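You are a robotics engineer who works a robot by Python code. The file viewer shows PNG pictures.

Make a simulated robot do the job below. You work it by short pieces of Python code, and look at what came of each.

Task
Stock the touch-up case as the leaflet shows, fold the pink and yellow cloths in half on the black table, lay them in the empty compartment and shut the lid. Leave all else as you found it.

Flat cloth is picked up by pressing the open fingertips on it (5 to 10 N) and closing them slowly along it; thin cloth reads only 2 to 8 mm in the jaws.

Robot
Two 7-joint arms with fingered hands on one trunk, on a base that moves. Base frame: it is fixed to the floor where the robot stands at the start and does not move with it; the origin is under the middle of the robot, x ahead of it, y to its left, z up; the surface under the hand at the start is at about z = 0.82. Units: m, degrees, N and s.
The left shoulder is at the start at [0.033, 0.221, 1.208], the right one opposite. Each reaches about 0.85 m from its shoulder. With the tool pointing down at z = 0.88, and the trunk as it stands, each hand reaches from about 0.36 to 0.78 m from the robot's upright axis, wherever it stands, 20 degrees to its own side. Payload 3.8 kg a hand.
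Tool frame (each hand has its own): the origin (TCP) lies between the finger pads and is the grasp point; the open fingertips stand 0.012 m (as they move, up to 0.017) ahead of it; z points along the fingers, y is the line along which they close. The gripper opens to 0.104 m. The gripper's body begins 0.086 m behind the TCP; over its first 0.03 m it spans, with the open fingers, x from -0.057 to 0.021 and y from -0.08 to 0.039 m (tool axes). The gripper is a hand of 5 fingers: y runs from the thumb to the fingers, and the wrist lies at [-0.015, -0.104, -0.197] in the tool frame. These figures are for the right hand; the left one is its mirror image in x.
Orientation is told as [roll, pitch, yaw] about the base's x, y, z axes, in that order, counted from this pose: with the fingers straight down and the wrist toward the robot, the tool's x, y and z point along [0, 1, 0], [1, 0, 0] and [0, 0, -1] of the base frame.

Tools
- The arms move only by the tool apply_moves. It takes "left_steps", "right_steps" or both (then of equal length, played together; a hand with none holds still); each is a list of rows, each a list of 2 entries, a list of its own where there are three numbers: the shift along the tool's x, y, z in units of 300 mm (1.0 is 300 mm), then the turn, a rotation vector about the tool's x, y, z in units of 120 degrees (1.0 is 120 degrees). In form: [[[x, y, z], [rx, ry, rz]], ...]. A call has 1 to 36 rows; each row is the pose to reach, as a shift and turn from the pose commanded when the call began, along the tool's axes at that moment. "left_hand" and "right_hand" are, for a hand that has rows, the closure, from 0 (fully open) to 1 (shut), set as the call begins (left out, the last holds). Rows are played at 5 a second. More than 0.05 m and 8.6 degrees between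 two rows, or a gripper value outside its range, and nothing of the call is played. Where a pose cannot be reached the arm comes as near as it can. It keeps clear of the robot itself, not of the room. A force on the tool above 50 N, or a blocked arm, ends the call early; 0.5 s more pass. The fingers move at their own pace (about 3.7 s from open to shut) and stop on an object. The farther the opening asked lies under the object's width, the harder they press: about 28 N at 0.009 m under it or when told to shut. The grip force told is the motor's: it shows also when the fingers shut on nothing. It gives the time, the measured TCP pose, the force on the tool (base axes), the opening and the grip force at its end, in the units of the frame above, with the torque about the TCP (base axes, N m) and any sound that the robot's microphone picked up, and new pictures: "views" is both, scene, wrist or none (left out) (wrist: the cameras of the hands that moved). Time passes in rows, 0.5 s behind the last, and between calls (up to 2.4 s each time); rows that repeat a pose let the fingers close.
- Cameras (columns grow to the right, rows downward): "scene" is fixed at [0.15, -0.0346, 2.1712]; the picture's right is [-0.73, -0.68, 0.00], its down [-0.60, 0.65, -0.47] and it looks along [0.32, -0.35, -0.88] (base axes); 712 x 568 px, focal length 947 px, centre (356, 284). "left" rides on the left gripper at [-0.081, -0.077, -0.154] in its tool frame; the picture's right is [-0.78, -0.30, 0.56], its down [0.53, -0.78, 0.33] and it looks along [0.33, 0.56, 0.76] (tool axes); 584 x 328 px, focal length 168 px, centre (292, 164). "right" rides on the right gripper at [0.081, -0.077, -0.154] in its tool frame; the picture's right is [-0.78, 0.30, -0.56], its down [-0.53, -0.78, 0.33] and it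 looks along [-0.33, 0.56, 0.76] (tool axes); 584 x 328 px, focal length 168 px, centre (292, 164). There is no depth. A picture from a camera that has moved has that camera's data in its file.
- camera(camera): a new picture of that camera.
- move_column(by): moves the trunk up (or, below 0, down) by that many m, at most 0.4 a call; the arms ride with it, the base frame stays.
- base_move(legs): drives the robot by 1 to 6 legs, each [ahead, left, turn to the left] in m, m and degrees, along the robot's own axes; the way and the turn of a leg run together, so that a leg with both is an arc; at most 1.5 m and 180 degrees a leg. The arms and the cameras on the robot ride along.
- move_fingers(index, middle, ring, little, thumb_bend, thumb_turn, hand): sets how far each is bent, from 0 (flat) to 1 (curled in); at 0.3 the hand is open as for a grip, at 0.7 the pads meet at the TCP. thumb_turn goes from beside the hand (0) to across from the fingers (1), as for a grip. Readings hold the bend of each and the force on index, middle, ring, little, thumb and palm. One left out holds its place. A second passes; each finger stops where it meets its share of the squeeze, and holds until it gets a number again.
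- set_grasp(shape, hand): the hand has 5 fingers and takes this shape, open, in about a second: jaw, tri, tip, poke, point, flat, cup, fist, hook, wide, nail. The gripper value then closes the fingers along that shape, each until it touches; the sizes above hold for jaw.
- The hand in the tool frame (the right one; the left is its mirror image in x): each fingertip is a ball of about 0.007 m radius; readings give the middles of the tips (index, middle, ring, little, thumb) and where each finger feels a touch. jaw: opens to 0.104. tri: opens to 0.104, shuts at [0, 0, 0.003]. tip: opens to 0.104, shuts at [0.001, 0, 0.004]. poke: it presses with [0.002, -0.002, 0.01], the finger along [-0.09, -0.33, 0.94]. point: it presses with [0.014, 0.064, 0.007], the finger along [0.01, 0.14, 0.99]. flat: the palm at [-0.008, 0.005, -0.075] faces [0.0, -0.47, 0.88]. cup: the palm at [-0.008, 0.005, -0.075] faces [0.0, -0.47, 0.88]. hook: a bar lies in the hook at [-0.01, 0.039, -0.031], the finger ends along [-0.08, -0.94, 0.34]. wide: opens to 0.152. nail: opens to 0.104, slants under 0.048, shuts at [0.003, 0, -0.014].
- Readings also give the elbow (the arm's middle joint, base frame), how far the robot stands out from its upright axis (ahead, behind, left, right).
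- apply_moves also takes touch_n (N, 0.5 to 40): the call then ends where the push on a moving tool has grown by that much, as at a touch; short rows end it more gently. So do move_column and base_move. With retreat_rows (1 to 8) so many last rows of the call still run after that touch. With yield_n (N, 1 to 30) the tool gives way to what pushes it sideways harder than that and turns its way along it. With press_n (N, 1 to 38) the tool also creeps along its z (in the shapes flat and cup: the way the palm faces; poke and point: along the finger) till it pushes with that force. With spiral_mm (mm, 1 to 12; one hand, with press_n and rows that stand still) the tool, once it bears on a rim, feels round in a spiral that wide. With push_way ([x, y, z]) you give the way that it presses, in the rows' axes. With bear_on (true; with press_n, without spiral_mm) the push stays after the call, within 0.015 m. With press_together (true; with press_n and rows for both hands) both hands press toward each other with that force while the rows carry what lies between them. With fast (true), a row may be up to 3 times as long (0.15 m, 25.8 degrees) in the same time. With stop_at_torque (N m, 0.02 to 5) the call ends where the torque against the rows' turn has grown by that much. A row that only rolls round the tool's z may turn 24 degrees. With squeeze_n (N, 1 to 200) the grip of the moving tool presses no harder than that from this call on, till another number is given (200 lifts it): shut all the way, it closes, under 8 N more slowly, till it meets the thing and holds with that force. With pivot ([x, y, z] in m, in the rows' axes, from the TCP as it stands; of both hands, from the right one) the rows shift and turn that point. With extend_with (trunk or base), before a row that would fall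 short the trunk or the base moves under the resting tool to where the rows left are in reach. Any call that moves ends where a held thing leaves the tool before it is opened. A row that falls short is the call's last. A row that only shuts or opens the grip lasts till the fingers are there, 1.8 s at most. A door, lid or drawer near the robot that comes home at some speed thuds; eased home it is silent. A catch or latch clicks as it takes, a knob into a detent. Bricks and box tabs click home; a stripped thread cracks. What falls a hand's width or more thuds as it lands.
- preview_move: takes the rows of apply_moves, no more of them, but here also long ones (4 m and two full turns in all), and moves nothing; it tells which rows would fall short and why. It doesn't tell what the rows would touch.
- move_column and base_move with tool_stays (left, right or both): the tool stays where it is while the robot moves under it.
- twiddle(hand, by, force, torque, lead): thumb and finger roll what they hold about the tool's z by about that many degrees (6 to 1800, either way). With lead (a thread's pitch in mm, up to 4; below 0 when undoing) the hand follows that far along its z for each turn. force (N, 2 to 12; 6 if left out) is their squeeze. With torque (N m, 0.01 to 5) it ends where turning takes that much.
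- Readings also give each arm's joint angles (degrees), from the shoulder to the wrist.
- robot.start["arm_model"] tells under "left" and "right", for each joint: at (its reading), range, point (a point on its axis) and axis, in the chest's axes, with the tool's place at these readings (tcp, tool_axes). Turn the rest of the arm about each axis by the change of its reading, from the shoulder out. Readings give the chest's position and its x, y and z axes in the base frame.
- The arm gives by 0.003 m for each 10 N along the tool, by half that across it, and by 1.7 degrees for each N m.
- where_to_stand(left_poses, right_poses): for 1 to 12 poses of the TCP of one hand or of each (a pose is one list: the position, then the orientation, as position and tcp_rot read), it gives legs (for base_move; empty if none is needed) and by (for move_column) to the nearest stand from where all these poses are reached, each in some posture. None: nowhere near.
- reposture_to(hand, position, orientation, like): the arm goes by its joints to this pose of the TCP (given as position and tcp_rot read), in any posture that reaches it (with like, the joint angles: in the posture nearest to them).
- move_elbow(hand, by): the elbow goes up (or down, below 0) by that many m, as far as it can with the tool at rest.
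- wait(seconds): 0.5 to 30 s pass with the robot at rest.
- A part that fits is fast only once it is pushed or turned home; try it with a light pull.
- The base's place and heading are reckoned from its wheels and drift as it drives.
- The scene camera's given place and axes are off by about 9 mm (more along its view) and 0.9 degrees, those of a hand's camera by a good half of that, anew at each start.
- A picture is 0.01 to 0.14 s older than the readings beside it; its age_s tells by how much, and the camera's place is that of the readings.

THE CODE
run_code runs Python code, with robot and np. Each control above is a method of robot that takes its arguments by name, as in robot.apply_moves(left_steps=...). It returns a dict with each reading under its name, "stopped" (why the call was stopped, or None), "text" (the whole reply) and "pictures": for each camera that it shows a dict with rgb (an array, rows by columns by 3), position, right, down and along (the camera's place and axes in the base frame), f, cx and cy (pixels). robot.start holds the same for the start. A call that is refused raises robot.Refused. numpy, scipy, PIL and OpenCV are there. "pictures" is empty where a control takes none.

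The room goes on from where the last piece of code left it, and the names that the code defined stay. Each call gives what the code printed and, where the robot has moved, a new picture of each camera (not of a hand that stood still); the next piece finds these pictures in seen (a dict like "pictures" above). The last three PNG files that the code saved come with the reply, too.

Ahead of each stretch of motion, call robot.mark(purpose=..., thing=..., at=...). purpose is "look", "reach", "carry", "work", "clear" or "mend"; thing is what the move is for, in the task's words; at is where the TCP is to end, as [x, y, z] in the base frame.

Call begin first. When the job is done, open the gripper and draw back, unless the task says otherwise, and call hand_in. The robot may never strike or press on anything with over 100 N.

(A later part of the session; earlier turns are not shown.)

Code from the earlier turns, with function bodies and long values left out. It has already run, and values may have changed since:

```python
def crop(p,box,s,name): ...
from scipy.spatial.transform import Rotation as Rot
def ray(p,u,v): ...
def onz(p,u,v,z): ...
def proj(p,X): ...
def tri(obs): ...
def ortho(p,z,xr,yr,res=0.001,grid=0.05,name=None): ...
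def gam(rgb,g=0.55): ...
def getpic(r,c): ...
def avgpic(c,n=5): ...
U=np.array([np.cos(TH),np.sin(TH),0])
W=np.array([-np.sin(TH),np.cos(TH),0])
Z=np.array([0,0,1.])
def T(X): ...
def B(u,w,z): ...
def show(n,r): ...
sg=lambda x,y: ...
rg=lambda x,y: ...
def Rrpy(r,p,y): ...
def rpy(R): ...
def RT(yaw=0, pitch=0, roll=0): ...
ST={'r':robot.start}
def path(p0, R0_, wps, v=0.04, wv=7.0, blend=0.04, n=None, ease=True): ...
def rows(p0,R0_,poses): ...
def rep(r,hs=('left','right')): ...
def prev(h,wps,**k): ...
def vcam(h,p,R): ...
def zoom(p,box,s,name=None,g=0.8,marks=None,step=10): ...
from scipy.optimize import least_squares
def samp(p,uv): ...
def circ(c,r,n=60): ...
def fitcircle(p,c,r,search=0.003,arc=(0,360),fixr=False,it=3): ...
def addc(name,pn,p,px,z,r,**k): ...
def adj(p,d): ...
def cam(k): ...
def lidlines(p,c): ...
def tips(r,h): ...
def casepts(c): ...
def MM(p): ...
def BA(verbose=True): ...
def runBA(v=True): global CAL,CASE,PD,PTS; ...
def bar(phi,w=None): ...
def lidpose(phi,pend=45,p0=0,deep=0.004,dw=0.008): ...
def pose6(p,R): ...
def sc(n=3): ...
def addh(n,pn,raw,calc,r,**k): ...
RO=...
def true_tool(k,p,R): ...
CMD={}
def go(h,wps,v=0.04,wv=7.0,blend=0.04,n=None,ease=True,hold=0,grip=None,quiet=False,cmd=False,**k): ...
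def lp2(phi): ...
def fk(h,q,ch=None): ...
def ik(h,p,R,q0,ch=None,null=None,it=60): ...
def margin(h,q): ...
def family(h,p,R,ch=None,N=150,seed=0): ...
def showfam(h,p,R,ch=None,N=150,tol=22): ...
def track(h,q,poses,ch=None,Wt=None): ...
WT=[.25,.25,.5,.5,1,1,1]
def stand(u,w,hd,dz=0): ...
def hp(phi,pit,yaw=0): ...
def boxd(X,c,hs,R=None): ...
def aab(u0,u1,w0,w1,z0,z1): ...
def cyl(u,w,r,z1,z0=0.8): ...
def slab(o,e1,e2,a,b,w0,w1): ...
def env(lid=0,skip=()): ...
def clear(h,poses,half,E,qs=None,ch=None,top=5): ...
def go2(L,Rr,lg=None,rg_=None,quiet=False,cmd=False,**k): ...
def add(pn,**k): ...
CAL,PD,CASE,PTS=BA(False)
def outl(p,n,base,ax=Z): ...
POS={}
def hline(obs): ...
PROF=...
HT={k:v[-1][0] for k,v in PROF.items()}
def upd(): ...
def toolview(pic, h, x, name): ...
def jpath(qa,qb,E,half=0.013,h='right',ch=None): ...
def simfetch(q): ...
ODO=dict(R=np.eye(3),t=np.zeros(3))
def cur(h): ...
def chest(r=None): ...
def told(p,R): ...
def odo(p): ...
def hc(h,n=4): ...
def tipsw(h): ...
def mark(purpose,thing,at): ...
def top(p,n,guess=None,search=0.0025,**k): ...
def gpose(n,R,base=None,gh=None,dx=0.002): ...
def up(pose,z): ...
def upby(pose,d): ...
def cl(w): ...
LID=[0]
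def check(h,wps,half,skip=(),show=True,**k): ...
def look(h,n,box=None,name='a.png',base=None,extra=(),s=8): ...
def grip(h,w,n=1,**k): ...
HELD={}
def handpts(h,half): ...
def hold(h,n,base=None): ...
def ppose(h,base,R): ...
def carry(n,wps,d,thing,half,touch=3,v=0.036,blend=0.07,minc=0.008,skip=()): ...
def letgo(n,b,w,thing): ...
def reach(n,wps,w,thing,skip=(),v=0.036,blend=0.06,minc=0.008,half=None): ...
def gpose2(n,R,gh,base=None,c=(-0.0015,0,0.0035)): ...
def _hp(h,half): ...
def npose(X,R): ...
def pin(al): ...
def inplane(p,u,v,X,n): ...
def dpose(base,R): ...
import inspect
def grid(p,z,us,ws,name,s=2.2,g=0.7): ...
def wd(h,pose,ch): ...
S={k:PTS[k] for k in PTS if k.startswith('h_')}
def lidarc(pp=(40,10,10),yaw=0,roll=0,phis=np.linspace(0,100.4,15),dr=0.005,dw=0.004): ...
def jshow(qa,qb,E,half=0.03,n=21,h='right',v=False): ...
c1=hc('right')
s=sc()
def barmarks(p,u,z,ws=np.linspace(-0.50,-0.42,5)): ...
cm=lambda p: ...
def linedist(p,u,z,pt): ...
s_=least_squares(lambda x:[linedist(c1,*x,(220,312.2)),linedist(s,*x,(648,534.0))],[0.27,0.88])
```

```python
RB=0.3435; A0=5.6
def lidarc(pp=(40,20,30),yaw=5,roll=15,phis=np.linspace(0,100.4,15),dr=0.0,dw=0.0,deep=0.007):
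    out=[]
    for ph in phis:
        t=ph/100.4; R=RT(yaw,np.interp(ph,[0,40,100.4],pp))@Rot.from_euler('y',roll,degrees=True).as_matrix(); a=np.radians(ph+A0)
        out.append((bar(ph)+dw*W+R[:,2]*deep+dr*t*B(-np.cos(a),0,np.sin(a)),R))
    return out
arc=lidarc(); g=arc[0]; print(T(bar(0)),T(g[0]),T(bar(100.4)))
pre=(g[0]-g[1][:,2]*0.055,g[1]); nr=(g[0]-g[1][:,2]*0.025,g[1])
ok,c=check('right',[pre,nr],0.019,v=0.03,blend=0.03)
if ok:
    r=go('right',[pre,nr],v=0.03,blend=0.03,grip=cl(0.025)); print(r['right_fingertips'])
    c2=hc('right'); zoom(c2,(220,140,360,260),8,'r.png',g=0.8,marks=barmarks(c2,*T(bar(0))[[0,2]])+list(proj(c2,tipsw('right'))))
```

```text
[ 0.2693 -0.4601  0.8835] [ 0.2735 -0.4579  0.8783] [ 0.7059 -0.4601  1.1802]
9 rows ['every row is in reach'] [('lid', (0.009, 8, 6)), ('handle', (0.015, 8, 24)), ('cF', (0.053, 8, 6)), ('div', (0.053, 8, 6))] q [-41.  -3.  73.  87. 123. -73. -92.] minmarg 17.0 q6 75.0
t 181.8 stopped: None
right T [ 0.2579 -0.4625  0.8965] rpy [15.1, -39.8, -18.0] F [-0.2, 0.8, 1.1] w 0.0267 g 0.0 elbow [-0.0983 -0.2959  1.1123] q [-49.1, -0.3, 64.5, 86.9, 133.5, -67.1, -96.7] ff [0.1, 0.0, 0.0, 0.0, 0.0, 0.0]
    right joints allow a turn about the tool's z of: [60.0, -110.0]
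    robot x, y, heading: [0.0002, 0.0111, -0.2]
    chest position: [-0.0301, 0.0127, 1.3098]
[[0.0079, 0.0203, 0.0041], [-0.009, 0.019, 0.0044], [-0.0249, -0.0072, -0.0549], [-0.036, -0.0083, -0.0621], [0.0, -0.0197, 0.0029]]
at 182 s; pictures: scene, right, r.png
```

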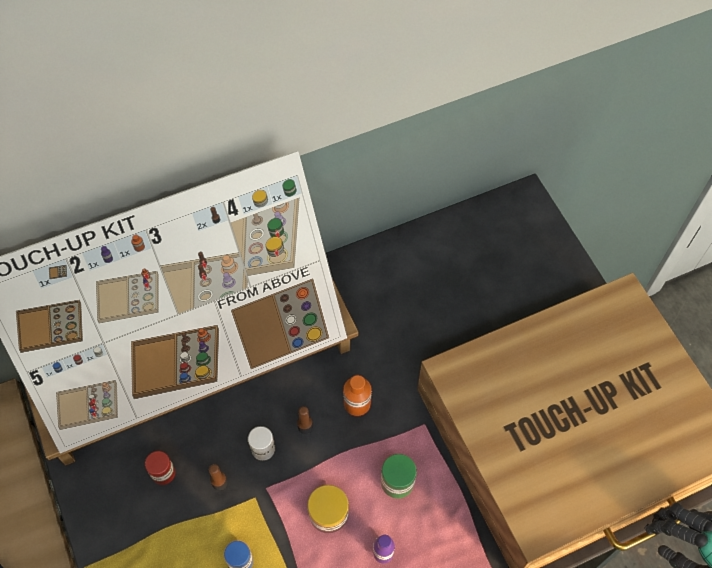

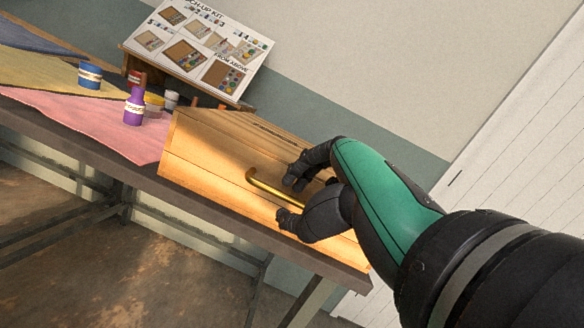

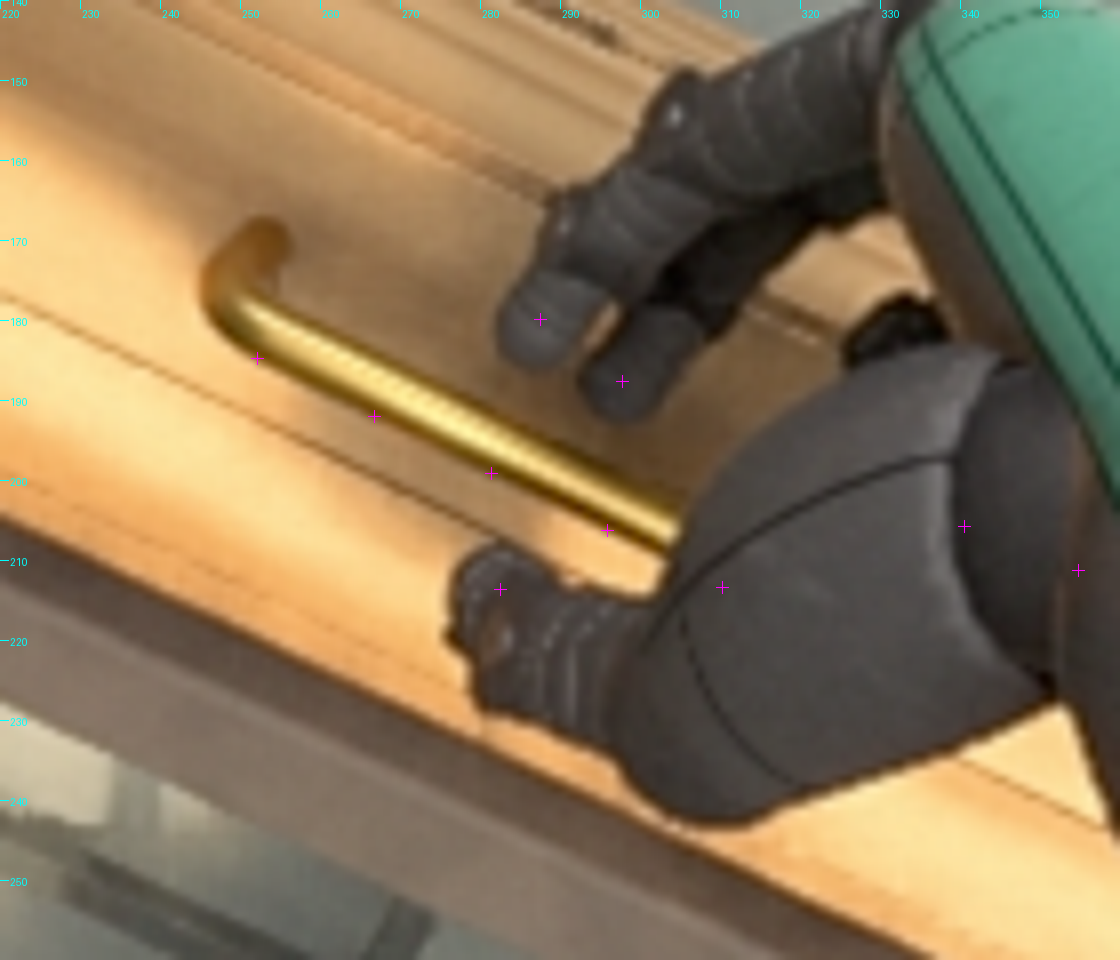

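```python
s_=least_squares(lambda x:[linedist(c1,*x,(220,312.2)),linedist(c2,*x,(283,196.0)),0.5*linedist(s,*x,(648,534.0))],[0.27,0.88]); print(s_.x,s_.fun)
bu,bz=s_.x; dB=B(bu,0,bz)-B(*T(bar(0))*[1,0,1]); print(T(dB))
g=(arc[0][0]+dB,arc[0][1])
r=go('right',[(g[0]-g[1][:,2]*0.004,g[1])],v=0.008,touch_n=5,ease=False)
if not r['stopped']:
    r=go('right',[g],n=2,ease=False,hold=3,grip=1.0,squeeze_n=18); print(r['right_fingertips'],r['right_touch'])
c2=hc('right'); zoom(c2,(220,140,360,260),8,'r.png',g=0.8,marks=barmarks(c2,bu,bz)+list(proj(c2,tipsw('right'))))
```

```text
[0.26842071 0.88880419] [-0.04764274  0.02789169  0.07694756]
[-0.0009 -0.      0.0053]
t 182.9 stopped: None
right T [ 0.269  -0.4564  0.8869] rpy [14.7, -40.4, -17.8] F [-2.7, 1.0, 1.8] w 0.0264 g 0.0 elbow [-0.0915 -0.2942  1.104 ] q [-47.0, 0.0, 63.6, 86.0, 132.7, -66.3, -97.9] ff [0.0, 2.2, 0.0, 0.0, 0.0, 0.1]
    right joints allow a turn about the tool's z of: [60.0, -110.0]
    robot x, y, heading: [0.0002, 0.0111, -0.2]
    chest position: [-0.0307, 0.0129, 1.3101]
t 184.4 stopped: None
right T [ 0.2743 -0.4545  0.883 ] rpy [15.1, -39.9, -18.0] F [-0.1, 0.7, 1.0] w 0.0 g 9.7 elbow [-0.0892 -0.2941  1.103 ] q [-46.6, 0.3, 63.1, 85.9, 132.1, -65.6, -97.4] ff [0.7, 0.0, 0.0, 0.1, 1.3, 0.0]
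    right joints allow a turn about the tool's z of: [60.0, -110.0]
    robot x, y, heading: [0.0003, 0.0111, -0.2]
    chest position: [-0.03, 0.0127, 1.3102]
[[0.0086, 0.0107, 0.0042], [-0.0091, 0.0041, 0.0044], [-0.0249, -0.0072, -0.0549], [-0.036, -0.0083, -0.0621], [-0.0004, -0.0073, 0.0035]] [[0.0095, 0.0055, -0.0002], None, None, None, [0.0001, -0.0029, -0.004]]
at 184 s; pictures: scene, right, r.png
```

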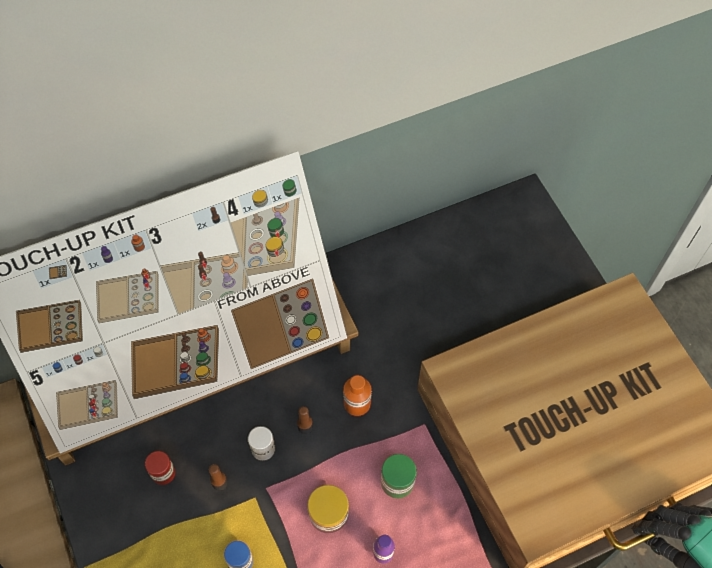

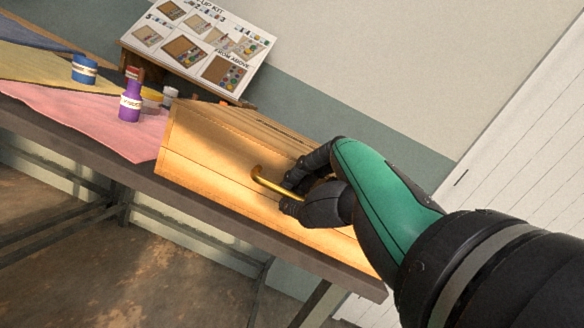

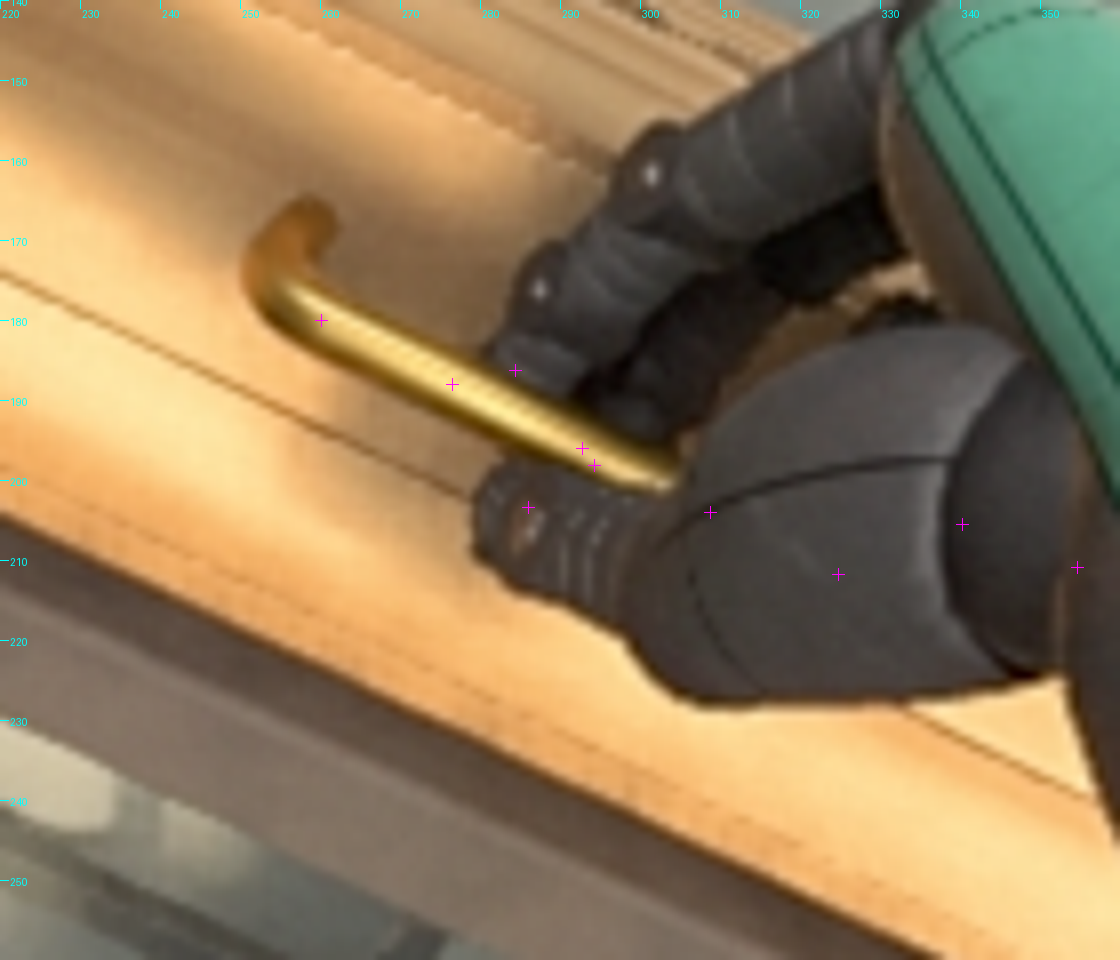

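```python
def arcrows(n,ph0,ph1,pp,yaws=(5,5),rolls=(15,15),ease=True):
    k=np.arange(n)+0.5; sp=np.minimum(1,np.minimum(k+0.2,n-k+0.1)/3.0) if ease else np.ones(n); ph=ph0+(ph1-ph0)*np.cumsum(sp)/sp.sum(); out=[]
    for a in ph:
        t=a/100.4; p,R=lidarc(pp,np.interp(t,[0,1],yaws),np.interp(t,[0,1],rolls),[a])[0]; out.append((p+dB*(1-t)+W*0.002,R))
    return out
q=np.array(ST['r']['right_joint angles']); p_,R_=cur('right')
for pp,rolls in [((40,20,30),(15,15)),((40,15,25),(15,10)),((40,10,30),(15,15))]:
    ps=arcrows(24,0,98.5,pp,rolls=rolls); o=track('right',q,ps,None,WT); Q=np.array([a for a,e in o])
    print(pp,rolls,robot.preview_move(right_steps=rows(p_,R_,ps))['text'].split('\n')[0],min(margin('right',a).min() for a in Q).round(0),Q[[7,14,23]].round(0).tolist(),T(fk('right',Q[-1])[2][3]).round(2), max(np.linalg.norm(ps[i+1][0]-ps[i][0]) for i in range(23)).round(3))
    # hand against the lid along the arc
    k=np.arange(24)+0.5; sp=np.minimum(1,np.minimum(k+0.2,24-k+0.1)/3.0); phs=98.5*np.cumsum(sp)/sp.sum()
    print([clear('right',[ps[i]],0.007,{k_:v for k_,v in env(phs[i]).items() if k_.startswith('lid')},[Q[i]],top=1)[0][1][0] for i in range(0,24,3)])
```

```text
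(40, 20, 30) (15, 15) every row is in reach 5.0 [[-60.0, 9.0, 75.0, 117.0, 112.0, -56.0, -47.0], [-59.0, 42.0, 81.0, 107.0, 103.0, -52.0, -19.0], [-53.0, 82.0, 57.0, 66.0, 131.0, -34.0, -38.0]] [ 0.2  -0.46  1.29] 0.028
[0.004, 0.004, 0.005, 0.006, 0.008, 0.011, 0.008, 0.004]
(40, 15, 25) (15, 10) every row is in reach 4.0 [[-61.0, 11.0, 76.0, 118.0, 108.0, -56.0, -41.0], [-61.0, 44.0, 83.0, 108.0, 97.0, -56.0, -13.0], [-58.0, 83.0, 63.0, 68.0, 115.0, -36.0, -24.0]] [ 0.2  -0.46  1.29] 0.028
[0.004, 0.004, 0.005, 0.005, 0.007, 0.01, 0.008, 0.005]
(40, 10, 30) (15, 15) every row is in reach 3.0 [[-62.0, 13.0, 77.0, 117.0, 106.0, -59.0, -37.0], [-60.0, 45.0, 83.0, 105.0, 100.0, -58.0, -14.0], [-55.0, 82.0, 58.0, 66.0, 131.0, -34.0, -37.0]] [ 0.2  -0.46  1.29] 0.028
[0.004, 0.004, 0.005, 0.005, 0.006, 0.009, 0.008, 0.005]
at 184 s; pictures: scene
```

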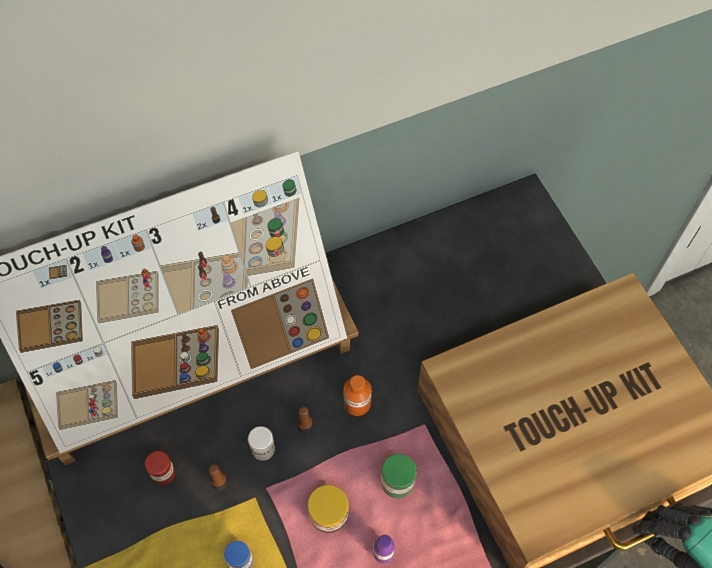

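```python
ps=arcrows(25,0,99.0,(40,17,27),rolls=(15,12))
mark('work','lid',ps[-1][0])
r=robot.apply_moves(right_steps=rows(p_,R_,ps),right_hand=1.0,squeeze_n=26); ST['r']=r; CMD['right']=ps[-1]; rep(r,('right',)); print(r['right_fingertips'],r['right_touch'])
s=sc()
```

```text
t 189.9 stopped: None
right T [ 0.7022 -0.4559  1.1732] rpy [12.2, -26.5, -18.4] F [-3.9, 1.7, -14.6] w 0.0 g 26.0 elbow [ 0.2078 -0.4539  1.267 ] q [-25.1, 79.1, 38.4, 66.3, 109.9, -39.0, -25.7] ff [14.0, 1.9, 0.0, 0.0, 30.2, 0.0]
    right joints allow a turn about the tool's z of: [130.0, -10.0]
    robot x, y, heading: [0.0002, 0.0111, -0.2]
    chest position: [-0.0292, 0.0106, 1.3105]
[[0.0082, 0.0031, 0.0028], [-0.0096, -0.0064, -0.0007], [-0.0247, -0.0044, -0.0663], [-0.0371, -0.0046, -0.0714], [0.001, -0.0021, 0.0004]] [[0.0071, 0.0044, -0.0036], [-0.0079, 0.005, -0.0125], None, None, [0.0005, -0.0019, -0.0041]]
at 190 s; pictures: scene, right
```

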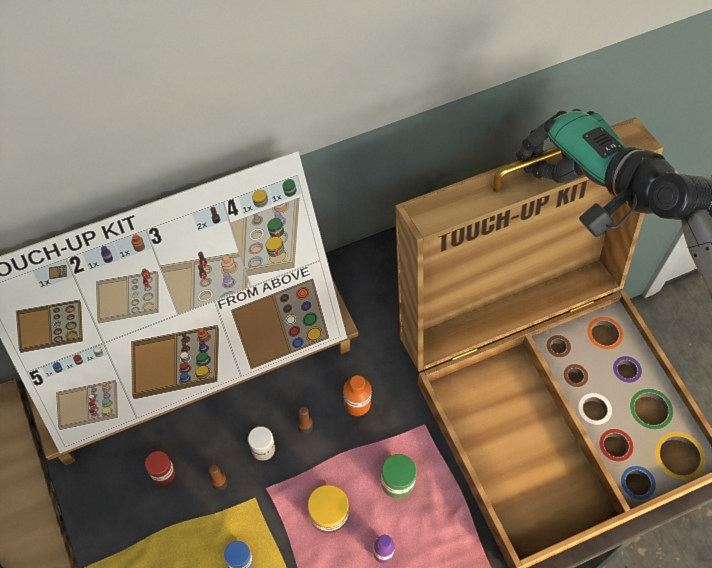

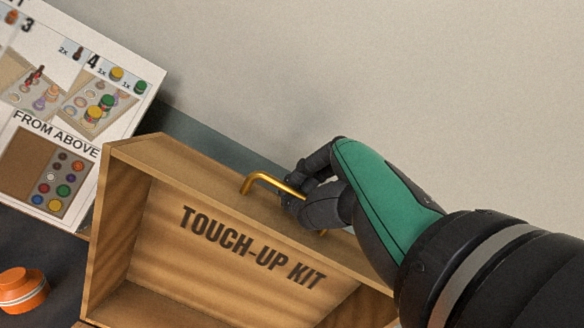

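```python
p_,R_=cur('right'); mark('clear','lid',p_-R_[:,2]*0.05)
r=go('right',[(p_-Z*0.001,R_)],n=1,ease=False,grip=cl(0.034),hold=3); print(r['right_fingertips'])
LID[0]=100.4
s=sc(); c=hc('right')
mk=[]
for k in S: mk+=[proj(s,circ(S[k],RO[k]))] if 'circ' in globals() else []
zoom(s,(380,100,712,568),2.6,'s.png',g=0.9,marks=mk+lidlines(s,CASE))
for k in S:
    cc,rr,e=fitcircle(s,S[k],RO[k],search=0.003); print(k,(T(cc)-T(S[k]))[:2],round(rr,4),RO[k],round(e,5))
```

```text
t 191.2 stopped: None
right T [ 0.7014 -0.4536  1.1771] rpy [12.1, -26.8, -18.3] F [-0.4, 0.5, 3.1] w 0.0344 g 0.1 elbow [ 0.2078 -0.4539  1.267 ] q [-24.9, 79.2, 38.3, 66.2, 110.1, -39.1, -25.7] ff [0.0, 0.0, 0.1, 0.1, 2.1, 0.0]
    right joints allow a turn about the tool's z of: [130.0, -10.0]
    robot x, y, heading: [0.0002, 0.0112, -0.2]
    chest position: [-0.03, 0.0126, 1.3106]
[[0.0082, 0.0229, 0.0037], [-0.0092, 0.0243, 0.0033], [-0.025, -0.0054, -0.0602], [-0.0363, -0.009, -0.0633], [0.0, -0.0248, 0.0019]]
h_b1 [ 0.0015 -0.0015] 0.0184 0.0183 0.00019
h_b2 [ 0.0016 -0.0012] 0.0183 0.0183 0.00014
h_blue [ 0.0017 -0.0004] 0.0244 0.0246 0.00014
h_green [ 0.0012 -0.0008] 0.0314 0.032 0.00019
h_orange [ 0.0014 -0.0015] 0.0273 0.0277 0.00017
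h_purple [ 0.0013 -0.0013] 0.0214 0.021 0.0002
h_red [ 0.0015 -0.0007] 0.0243 0.0246 0.00014
h_white [ 0.0016 -0.001 ] 0.0247 0.0248 0.00015
h_yellow [ 0.0012 -0.0005] 0.0355 0.0357 0.00014
at 191 s; pictures: scene, right, s.png
```

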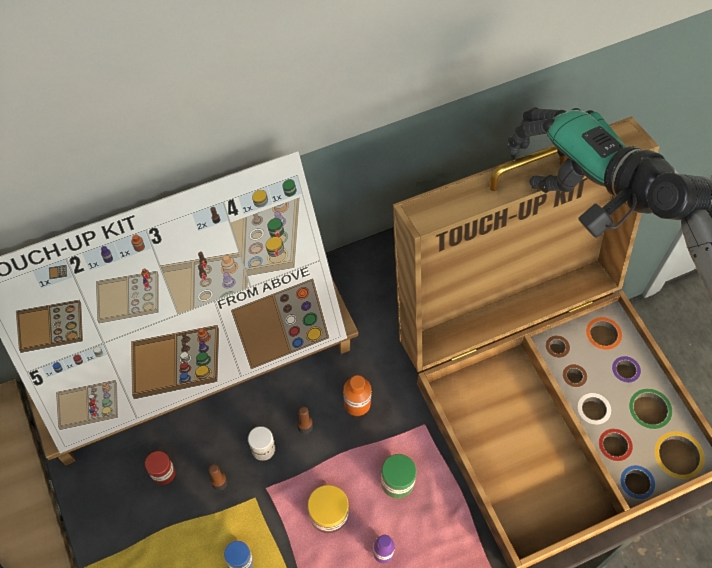

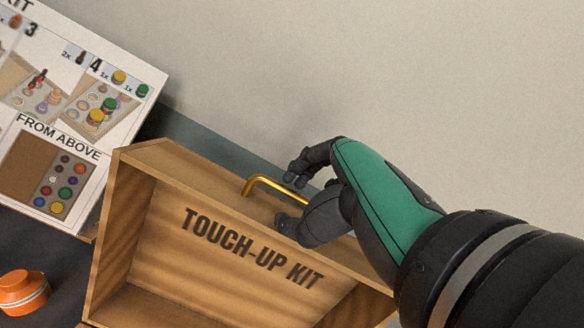

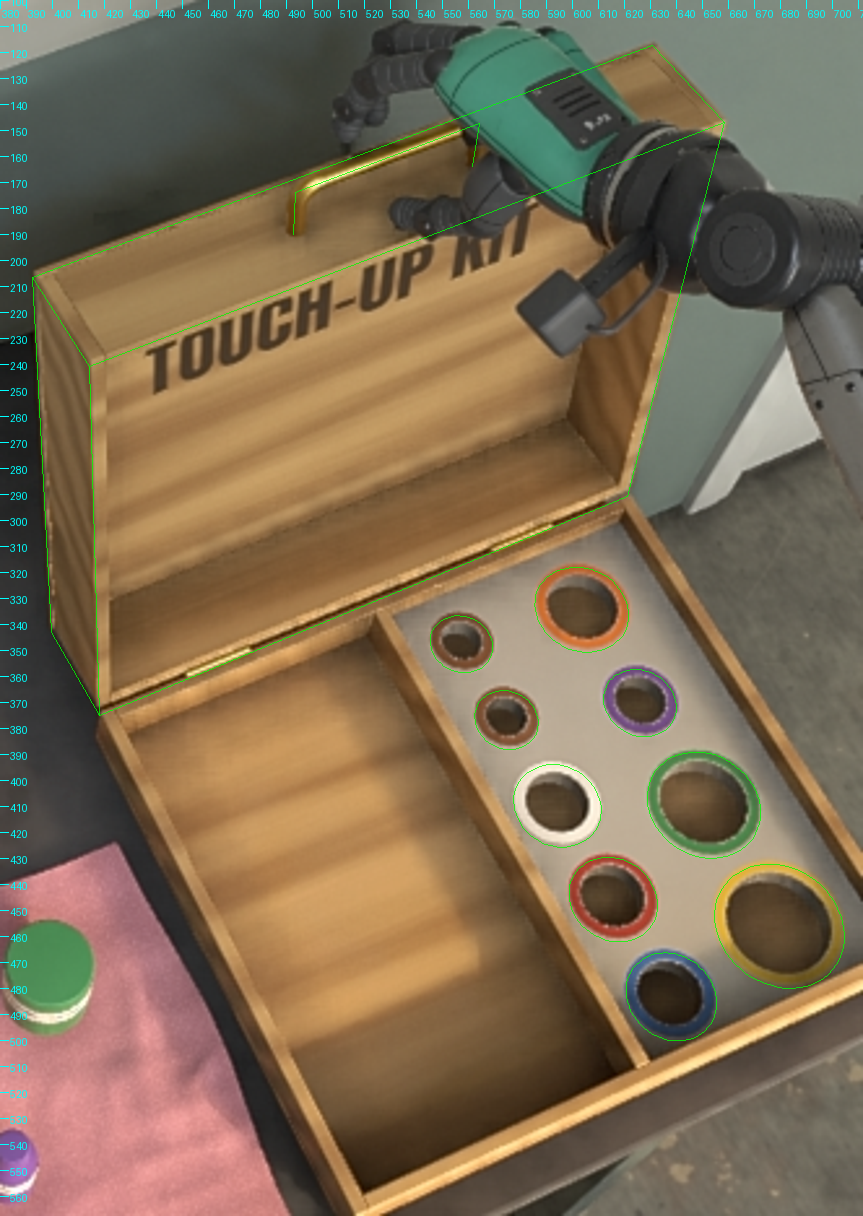

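```python
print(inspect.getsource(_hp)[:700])
ZF=0.822
SOCK=dict(purple='h_purple',orange='h_orange',d1='h_b1',d2='h_b2',yellow='h_yellow',green='h_green',blue='h_blue',red='h_red',white='h_white')
GT=dict(purple=0.039,orange=0.047,d1=0.050,d2=0.050,yellow=0.039,green=0.048,blue=0.042,red=0.042,white=0.042)
def cyls(n,b):
    u,w,z=T(b); P=PROF[n]; 
    if n in('purple','orange','d1','d2'): return {n:cyl(u,w,P[0][1],z+P[1][0]+0.006),n+'_cap':cyl(u,w,P[-1][1]+0.001,z+HT[n])}
    return {n:cyl(u,w,P[0][1],z+HT[n])}
def seat(n): u,w,_=T(S[SOCK[n]]); return B(u,w,ZF)
def rgrip(n): return 0.0068 if n[0]=='d' else PROF[n][0][1]
def evalorder(order):
    E0={k:v for k,v in env(100.4).items() if k not in POS and k not in('foam','floor','table')}; done={}
    for n in order:
        res=[]
        for yaw in range(-90,31,15):
            g=gpose2(n,RT(yaw),GT[n],base=seat(n),c=(0,0,0.0035)); qq,e=ik('right',*g,np.array([40,40,-40,90,20,-80,90.]))
            c=clear('right',[g,upby(g,0.03)],rgrip(n)+0.007+0.006,{**E0,**done},top=1)[0]; res.append('%d:%.0f%s'%(yaw,c[1][0]*1000,'('+c[0][:7]+')'))
        print(n,' '.join(res)); done.update(cyls(n,seat(n)))
evalorder(['purple','orange','d1','d2','yellow','green','blue','red','white']); print()
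evalorder(['orange','purple','d1','d2','green','yellow','white','red','blue'])
```

```text
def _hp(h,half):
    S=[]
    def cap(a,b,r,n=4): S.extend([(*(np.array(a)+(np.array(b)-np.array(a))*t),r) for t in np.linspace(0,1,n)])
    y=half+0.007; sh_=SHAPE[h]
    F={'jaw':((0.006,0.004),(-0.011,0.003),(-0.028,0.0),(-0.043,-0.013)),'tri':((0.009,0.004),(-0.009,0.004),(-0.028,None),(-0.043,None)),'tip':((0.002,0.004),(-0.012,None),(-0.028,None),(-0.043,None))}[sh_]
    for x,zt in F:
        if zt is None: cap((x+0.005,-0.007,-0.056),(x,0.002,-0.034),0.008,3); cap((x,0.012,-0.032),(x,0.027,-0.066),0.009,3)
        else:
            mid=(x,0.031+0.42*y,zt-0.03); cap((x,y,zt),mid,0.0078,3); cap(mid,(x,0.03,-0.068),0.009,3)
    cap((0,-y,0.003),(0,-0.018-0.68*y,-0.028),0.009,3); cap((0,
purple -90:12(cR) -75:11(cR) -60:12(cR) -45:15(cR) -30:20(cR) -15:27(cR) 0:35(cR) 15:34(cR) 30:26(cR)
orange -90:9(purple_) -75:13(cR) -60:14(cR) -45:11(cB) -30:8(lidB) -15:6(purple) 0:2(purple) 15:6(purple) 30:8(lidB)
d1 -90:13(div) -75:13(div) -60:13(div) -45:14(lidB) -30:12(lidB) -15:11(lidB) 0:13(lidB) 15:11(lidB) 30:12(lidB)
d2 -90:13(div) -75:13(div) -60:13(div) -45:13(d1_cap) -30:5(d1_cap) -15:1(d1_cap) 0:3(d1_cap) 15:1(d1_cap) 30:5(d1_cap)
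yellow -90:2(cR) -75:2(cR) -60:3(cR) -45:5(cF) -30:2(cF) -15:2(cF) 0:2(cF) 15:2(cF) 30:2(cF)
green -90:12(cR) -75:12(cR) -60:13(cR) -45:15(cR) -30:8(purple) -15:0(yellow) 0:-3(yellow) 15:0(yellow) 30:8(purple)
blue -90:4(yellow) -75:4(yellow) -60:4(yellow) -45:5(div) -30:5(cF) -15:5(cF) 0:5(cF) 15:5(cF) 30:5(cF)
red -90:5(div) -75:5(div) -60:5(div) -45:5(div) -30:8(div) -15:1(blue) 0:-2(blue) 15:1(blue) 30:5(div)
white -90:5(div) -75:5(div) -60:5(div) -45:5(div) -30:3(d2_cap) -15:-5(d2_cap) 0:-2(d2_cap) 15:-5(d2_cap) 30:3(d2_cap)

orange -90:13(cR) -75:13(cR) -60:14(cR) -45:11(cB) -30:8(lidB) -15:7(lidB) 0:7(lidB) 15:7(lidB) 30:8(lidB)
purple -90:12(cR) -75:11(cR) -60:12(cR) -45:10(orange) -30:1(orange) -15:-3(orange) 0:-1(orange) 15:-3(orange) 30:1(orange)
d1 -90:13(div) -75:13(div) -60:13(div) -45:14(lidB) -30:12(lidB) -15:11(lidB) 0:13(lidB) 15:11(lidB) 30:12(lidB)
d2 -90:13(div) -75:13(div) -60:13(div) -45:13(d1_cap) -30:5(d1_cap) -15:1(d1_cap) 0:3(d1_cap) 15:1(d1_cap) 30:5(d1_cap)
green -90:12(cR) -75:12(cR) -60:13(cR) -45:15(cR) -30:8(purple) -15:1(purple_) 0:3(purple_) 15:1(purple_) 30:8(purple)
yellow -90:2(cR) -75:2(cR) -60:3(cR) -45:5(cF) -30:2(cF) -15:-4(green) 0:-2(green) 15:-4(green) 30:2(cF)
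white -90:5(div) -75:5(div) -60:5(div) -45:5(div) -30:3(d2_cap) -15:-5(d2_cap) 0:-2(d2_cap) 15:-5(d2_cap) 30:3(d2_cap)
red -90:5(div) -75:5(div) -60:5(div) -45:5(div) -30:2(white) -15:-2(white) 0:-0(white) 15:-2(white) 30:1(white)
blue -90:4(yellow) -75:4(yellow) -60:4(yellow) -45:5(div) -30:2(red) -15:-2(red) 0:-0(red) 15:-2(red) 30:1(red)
at 191 s; pictures: none, as the robot has not moved
```

```python
SEATED={}
_env0=env
def env(lid=0,skip=()):
    E=_env0(lid,skip)
    for n in ('purple','orange','d1','d2'):
        if n in E: E.update(cyls(n,POS[n]))
    return E
GT.update(yellow=0.040,blue=0.043,red=0.043,white=0.043,green=0.049)
def gp(n,yaw,R=None): return gpose2(n,RT(yaw) if R is None else R,GT[n],c=(0,0.0005,0.0035))
s=sc()
for n in POS:
    b,rr,e=top(s,n,search=0.003); print(n,(T(b)-T(POS[n]))[:2],round(rr,4),round(e,5))
p_,R_=cur('right'); g=gp('purple',-20); hv=upby(g,0.06)
wps=[(p_-R_[:,2]*0.035+Z*0.012,R_),(B(0.58,-0.41,1.20),RT(0,15,10)),(B(0.46,-0.2,1.02),RT(-15,0,0)),hv]
ok,c=check('right',wps,0.024,v=0.04,blend=0.04)
ps=path(p_,R_,wps,v=0.04,blend=0.04); o=track('right',ST['r']['right_joint angles'],ps+[g],None,WT)
for a,e in o[::3]+o[-1:]: print(a.round(0),T(fk('right',a)[2][3]).round(2))
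print(clear('right',[hv,upby(g,0.03),g],0.03,env(100.4)))
```

```text
yellow [-0.0013  0.002 ] 0.0281 0.00031
green [0.0006 0.0029] 0.0231 0.00021
blue [-0.003   0.0053] 0.0172 0.00019
white [-0.0002  0.0002] 0.0174 0.0003
red [-0.0009  0.001 ] 0.0172 0.00031
purple [-0.0026  0.0044] 0.0082 0.00019
orange [-2.e-04  1.e-04] 0.0109 0.00024
d1 [-0.0019  0.0013] 0.0063 0.00024
d2 [-0.0007  0.0033] 0.005 0.00037
18 rows ['every row is in reach'] [('lidF', (0.007, 0, 24)), ('handle', (0.014, 0, 0)), ('purple_cap', (0.025, 17, 24)), ('purple', (0.042, 17, 24))] q [-11.  58. -24. 134.   5. -90.  91.] minmarg 6.0 q6 90.0
[-25.  78.  42.  67. 107. -42. -24.] [ 0.21 -0.46  1.26]
[-28.  65.  60.  91.  78. -60.  -1.] [ 0.16 -0.46  1.22]
[-33.  54.  61. 115.  62. -71.  19.] [ 0.12 -0.45  1.18]
[-36.  52.  48. 131.  45. -76.  41.] [ 0.11 -0.45  1.17]
[-33.  62.  24. 138.  30. -84.  68.] [ 0.15 -0.45  1.19]
[-15.  64. -15. 137.  13. -88.  89.] [ 0.18 -0.43  1.17]
[-11.  54. -30. 125.  -1. -83.  94.] [ 0.17 -0.41  1.13]
[-11.  54. -30. 125.  -1. -83.  94.] [ 0.17 -0.41  1.13]
[('purple_cap', (0.011, 2, 14)), ('purple', (0.014, 2, 24)), ('green', (0.023, 2, 9)), ('yellow', (0.032, 2, 1)), ('table', (0.033, 2, 24))]
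at 191 s; pictures: scene
```

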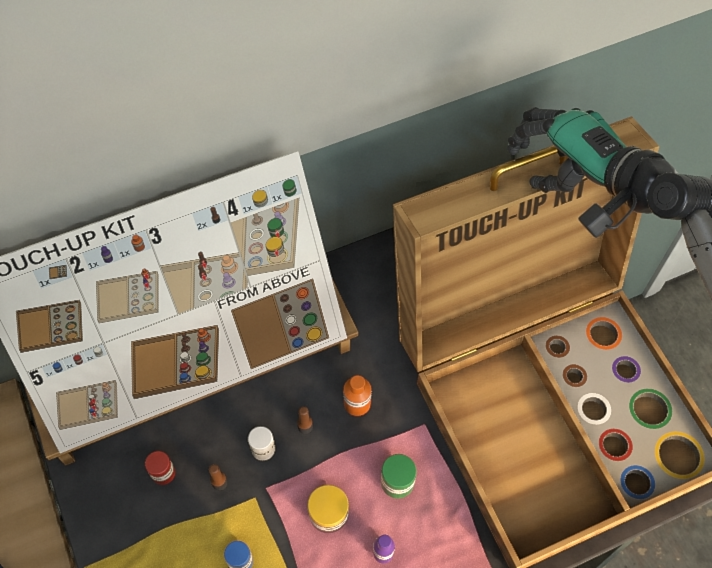

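```python
for n in ['yellow','green','blue','purple','d2']:
    b,rr,e=top(s,n,search=0.003); POS[n]=b.copy()
upd(); g=gp('purple',-20); hv=upby(g,0.055); wps[-1]=hv
mark('reach','purple bottle',g[0]); r=go('right',wps,v=0.04,blend=0.04,grip=cl(0.048))
c=look('right','purple')
for n in POS:
    uv=proj(c,POS[n]+Z*HT[n])
    b,rr,e=top(c,n,search=0.003); print(n,uv.round(0),(T(b)-T(POS[n]))[:2],round(rr,4),round(e,5))
```

```text
t 195.4 stopped: None
right T [ 0.401  -0.1285  0.9122] rpy [-0.2, 0.1, -42.6] F [0.0, -0.7, 0.7] w 0.0487 g 0.1 elbow [ 0.35   -0.3154  1.36  ] q [-66.1, 129.7, 19.1, 133.9, 30.0, -71.6, 146.7] ff [0.0, 0.1, 0.0, 0.1, 0.1, 0.1]
    right joints allow a turn about the tool's z of: [30.0, -210.0]
    robot x, y, heading: [0.0002, 0.0111, -0.2]
    chest position: [-0.0298, 0.0124, 1.3105]
yellow [242. 141.] [-0.0005 -0.0046] 0.0278 0.00023
green [307. 156.] [-1.0e-04 -1.8e-03] 0.0219 0.00123
blue [101. 107.] [ 1.0e-04 -4.2e-03] 0.017 0.00016
white [222.  61.] [-0.001  -0.0047] 0.0175 0.0003
red [ 99. -19.] [-0.0007 -0.0034] 0.019 0.00103
purple [279. 199.] [-0.0002 -0.0047] 0.0085 0.0003
orange [312.  88.] [-0.0011 -0.004 ] 0.0117 0.00054
d1 [269.  72.] [-0.0019 -0.0025] 0.0063 0.00054
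d2 [157.  26.] [-0.0008 -0.0005] 0.0075 0.00151
at 195 s; pictures: scene, right, a.png
```

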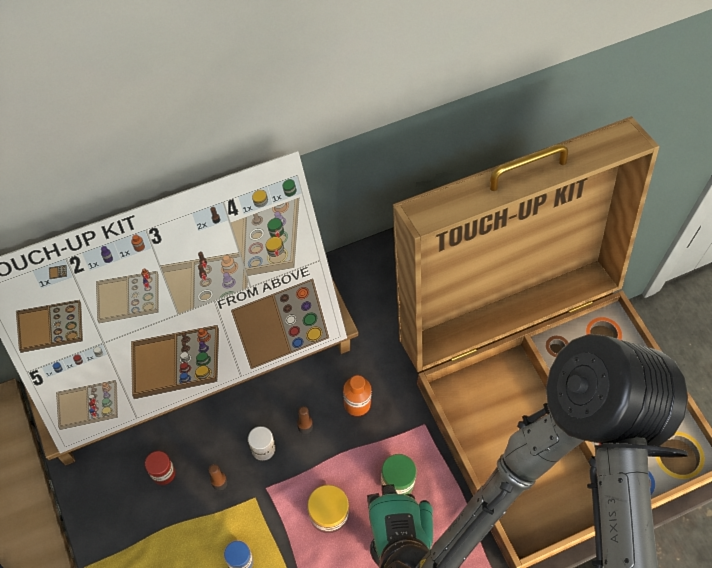

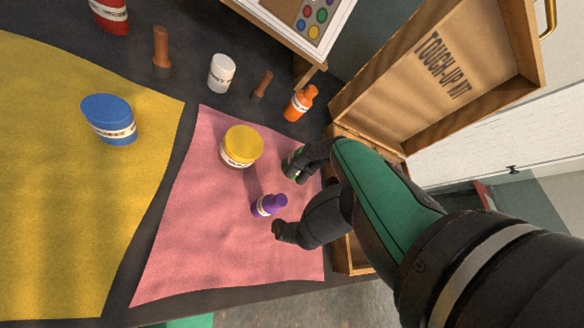

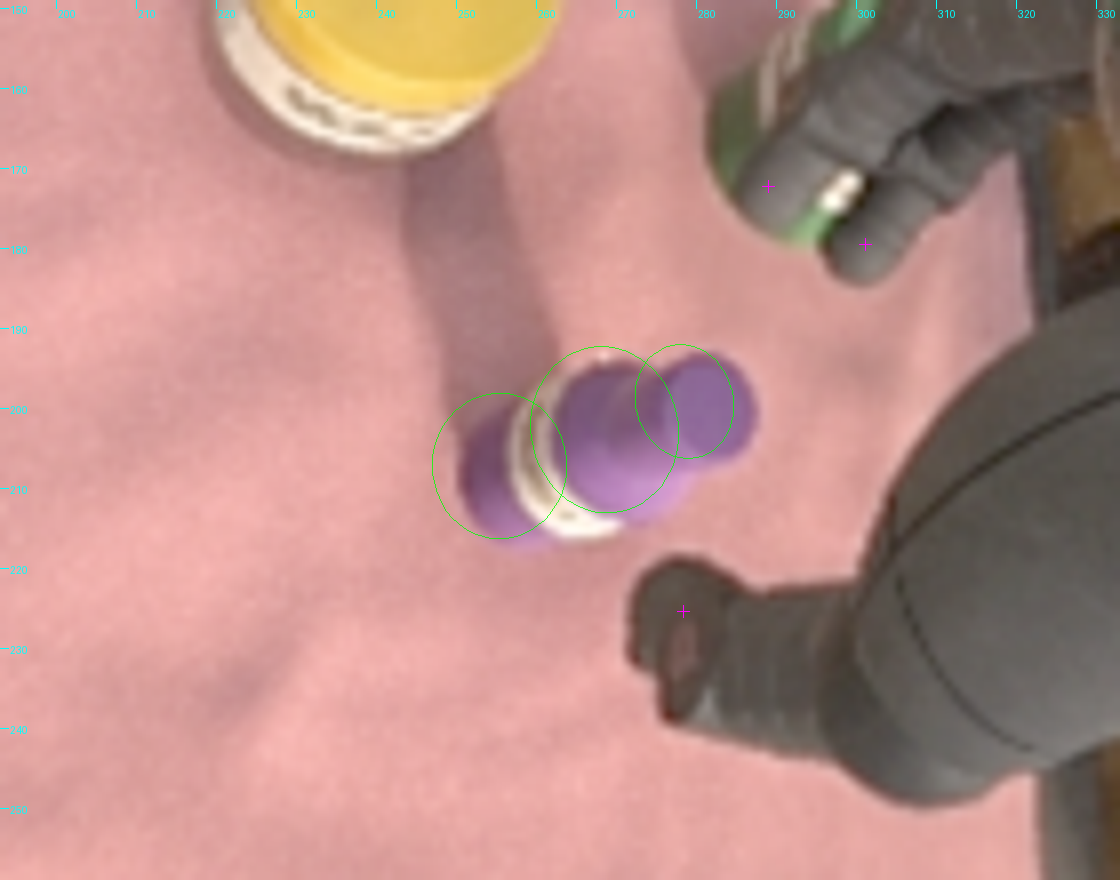

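```python
ODO['t']=ODO['t']+B(0.0004,0.0045,0)
def inhand(n,h='right'):
    r=ST['r']; tp=np.array(r[h+'_fingertips'])[[0,1,4]]; rr=rgrip(n)+0.0055
    s_=least_squares(lambda x:np.linalg.norm(tp[:,:2]-x[:2],axis=1)-x[2],[0,0,rr]); return s_.x
def take(n,yaw,sq,thing,R=None,v=0.014):
    g=gp(n,yaw,R); r=go('right',[g],v=v)
    if r['stopped']: return None
    r=grip('right',0.0,n=2,squeeze_n=sq); print('touch',r['right_touch'],'circle',inhand(n).round(4)); hold('right',n); print(HELD['right'][1].round(4))
    return look('right',n)
c=take('purple',-20,8,'purple bottle')
b,rr,e=top(c,'purple'); print('top in hand',(cur('right')[1].T@(b+Z*HT['purple']-cur('right')[0])).round(4),rr,e)
```

```text
t 196.6 stopped: None
right T [ 0.4019 -0.1313  0.8863] rpy [-0.1, 0.1, -43.2] F [0.2, -0.2, 0.5] w 0.0487 g 0.0 elbow [ 0.371  -0.2369  1.3788] q [-66.5, 146.9, 11.1, 129.9, 31.0, -63.7, 163.3] ff [0.1, 0.0, 0.0, 0.1, 0.0, 0.1]
    right hand out of reach, approached as far as the arm can: row 4 (row 4: joint 1, 2 at its end (1 is at the shoulder); short by 0.014 m and 0.0 degrees)
    right joints allow a turn about the tool's z of: [0.0, -80.0]
    robot x, y, heading: [0.0002, 0.0111, -0.2]
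    chest position: [-0.0301, 0.0124, 1.311]
t 199.3 None w 0.0118 g 6.2 ff [2.6, 2.6, 0.0, 0.0, 5.1, 0.1] F [0.1, -0.4, 0.3] [[0.0092, 0.0106, 0.0042], [-0.0091, 0.0119, 0.0036], [-0.0242, -0.0071, -0.0621], [-0.0357, -0.0081, -0.0667], [0.0, -0.0154, 0.0025]]
touch [[0.005, 0.0063, 0.0048], [-0.005, 0.0071, 0.0026], None, None, [-0.0006, -0.0081, 0.0034]] circle [-0.0008 -0.0005  0.0149]
[-0.0008  0.0007  0.0695]
top in hand [-0.0024  0.0004 -0.0035] 0.008387045701487156 0.0003622337377829658
at 199 s; pictures: scene, right, a.png
```

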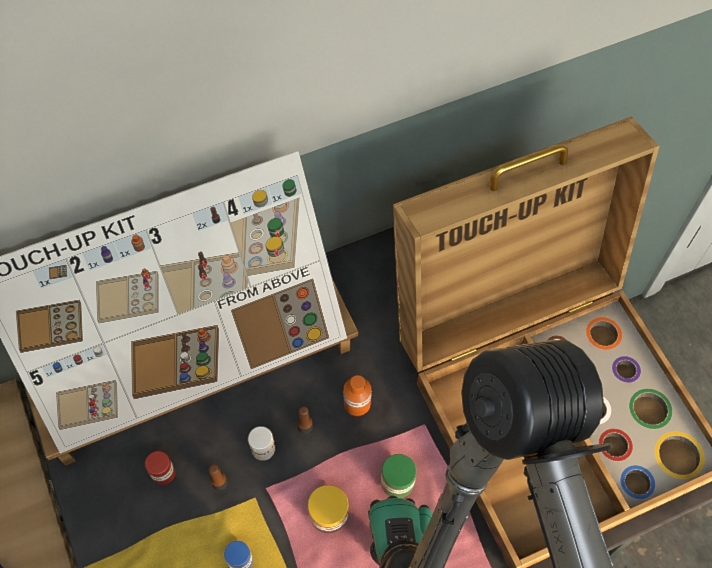

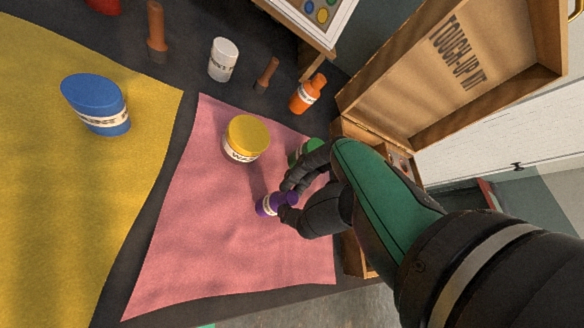

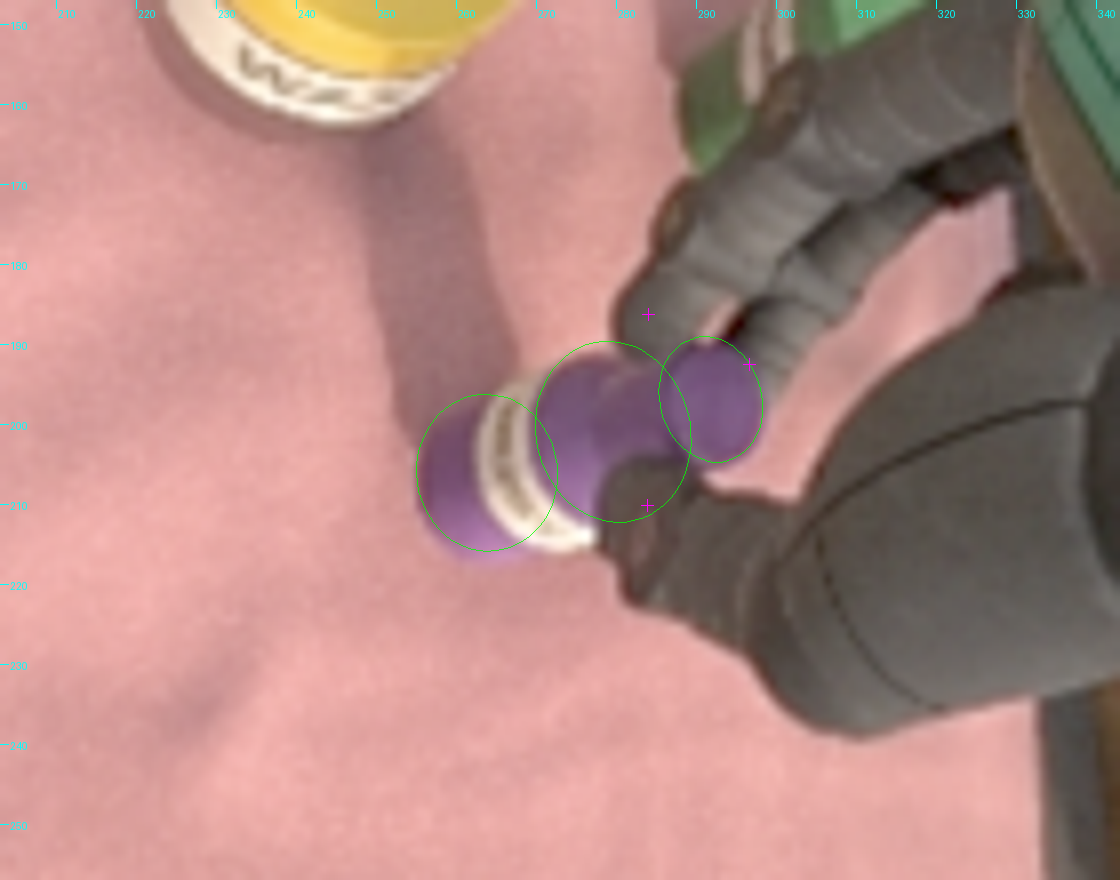

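```python
q=np.array(ST['r']['right_joint angles']); p_,R_=cur('right')
HELD['right']=('purple',np.array([-0.001,0.0,0.0695]),np.array([0,0,-1.0]))
def hov(n,yaw,z=0.856,R=None): u,w,_=T(S[SOCK[n]]); return ppose('right',B(u,w,z),RT(yaw) if R is None else R)
for yaw in (-20,-35):
    hv=hov('purple',yaw); wps=[upby((p_,R_),0.06),ppose('right',B(0.47,-0.50,0.89),RT(yaw)),hv]
    ps=path(p_,R_,wps,v=0.036,blend=0.05); o=track('right',q,ps+[upby(hv,-0.035)],None,WT)
    for a,e in o[::3]+o[-1:]: print(a.round(0),T(fk('right',a)[2][3]).round(2),round(e,4))
    check('right',wps+[upby(hv,-0.035)],0.012,skip=('purple','purple_cap','table','foam','floor'),v=0.036,blend=0.05)
showfam('right',p_,R_,N=60)
```

```text
[-64. 146.  11. 132.  32. -64. 162.] [ 0.37 -0.24  1.39] 0.0
[-45. 141.  -4. 139.  29. -57. 157.] [ 0.33 -0.29  1.45] 0.0
[-34. 140. -29. 135.  10. -42. 163.] [ 0.3  -0.32  1.47] 0.0003
[-25. 135. -46. 124. -10. -29. 171.] [ 0.27 -0.35  1.47] 0.0
[ -9. 124. -61. 106. -26. -15. 172.] [ 0.23 -0.41  1.45] 0.0001
[ 13. 108. -74.  83. -40.   0. 172.] [ 0.2  -0.45  1.38] 0.0
[ 22. 101. -82.  76. -40.   1. 168.] [ 0.2  -0.46  1.34] 0.0002
18 rows ['every row is in reach'] [('cL', (0.032, 6, 55)), ('green', (0.036, 4, 56)), ('cR', (0.037, 16, 53)), ('div', (0.037, 12, 49))] q [ 22. 101. -82.  76. -41.   1. 169.] minmarg 0.0 q6 64.0
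[-64. 146.  11. 132.  32. -64. 162.] [ 0.37 -0.24  1.39] 0.0
[-45. 141.  -3. 139.  31. -58. 157.] [ 0.33 -0.29  1.45] 0.0003
[-34. 140. -26. 135.  18. -44. 162.] [ 0.3  -0.31  1.47] 0.0001
[-30. 138. -42. 125.   4. -32. 171.] [ 0.29 -0.33  1.48] 0.0
[-23. 130. -53. 109.  -2. -19. 171.] [ 0.26 -0.38  1.46] 0.0
[-23. 116. -53.  87. -10.  -8. 171.] [ 0.25 -0.41  1.4 ] 0.0
[-31. 109. -45.  80.  -8.  -9. 165.] [ 0.25 -0.43  1.36] 0.0001
18 rows ['every row is in reach'] [('cL', (0.032, 6, 55)), ('div', (0.036, 12, 50)), ('green', (0.036, 4, 56)), ('cR', (0.037, 17, 54))] q [-30. 109. -45.  80.  -7.  -9. 165.] minmarg 1.0 q6 64.0
[ 10.  68. -53. 130.   9. -85. 107.] elbow [ 0.23 -0.41  1.18] margin 14.0
[-14.  53. -25. 130.  -0. -87.  90.] elbow [ 0.16 -0.4   1.12] margin 14.0
[-25.  -3.   2. 130. -25. -75.  40.] elbow [-0.01 -0.22  1.04] margin 14.0
[  62.   71. -107.  130. -163.   82.  -57.] elbow [ 0.29 -0.39  1.24] margin 1.0
[ -25.   14.   -4.  130.  161.   81. -126.] elbow [ 0.03 -0.29  1.04] margin 3.0
[ -24.  -13.    6.  130.  152.   71. -149.] elbow [-0.02 -0.16  1.04] margin 10.0
at 199 s; pictures: scene
```

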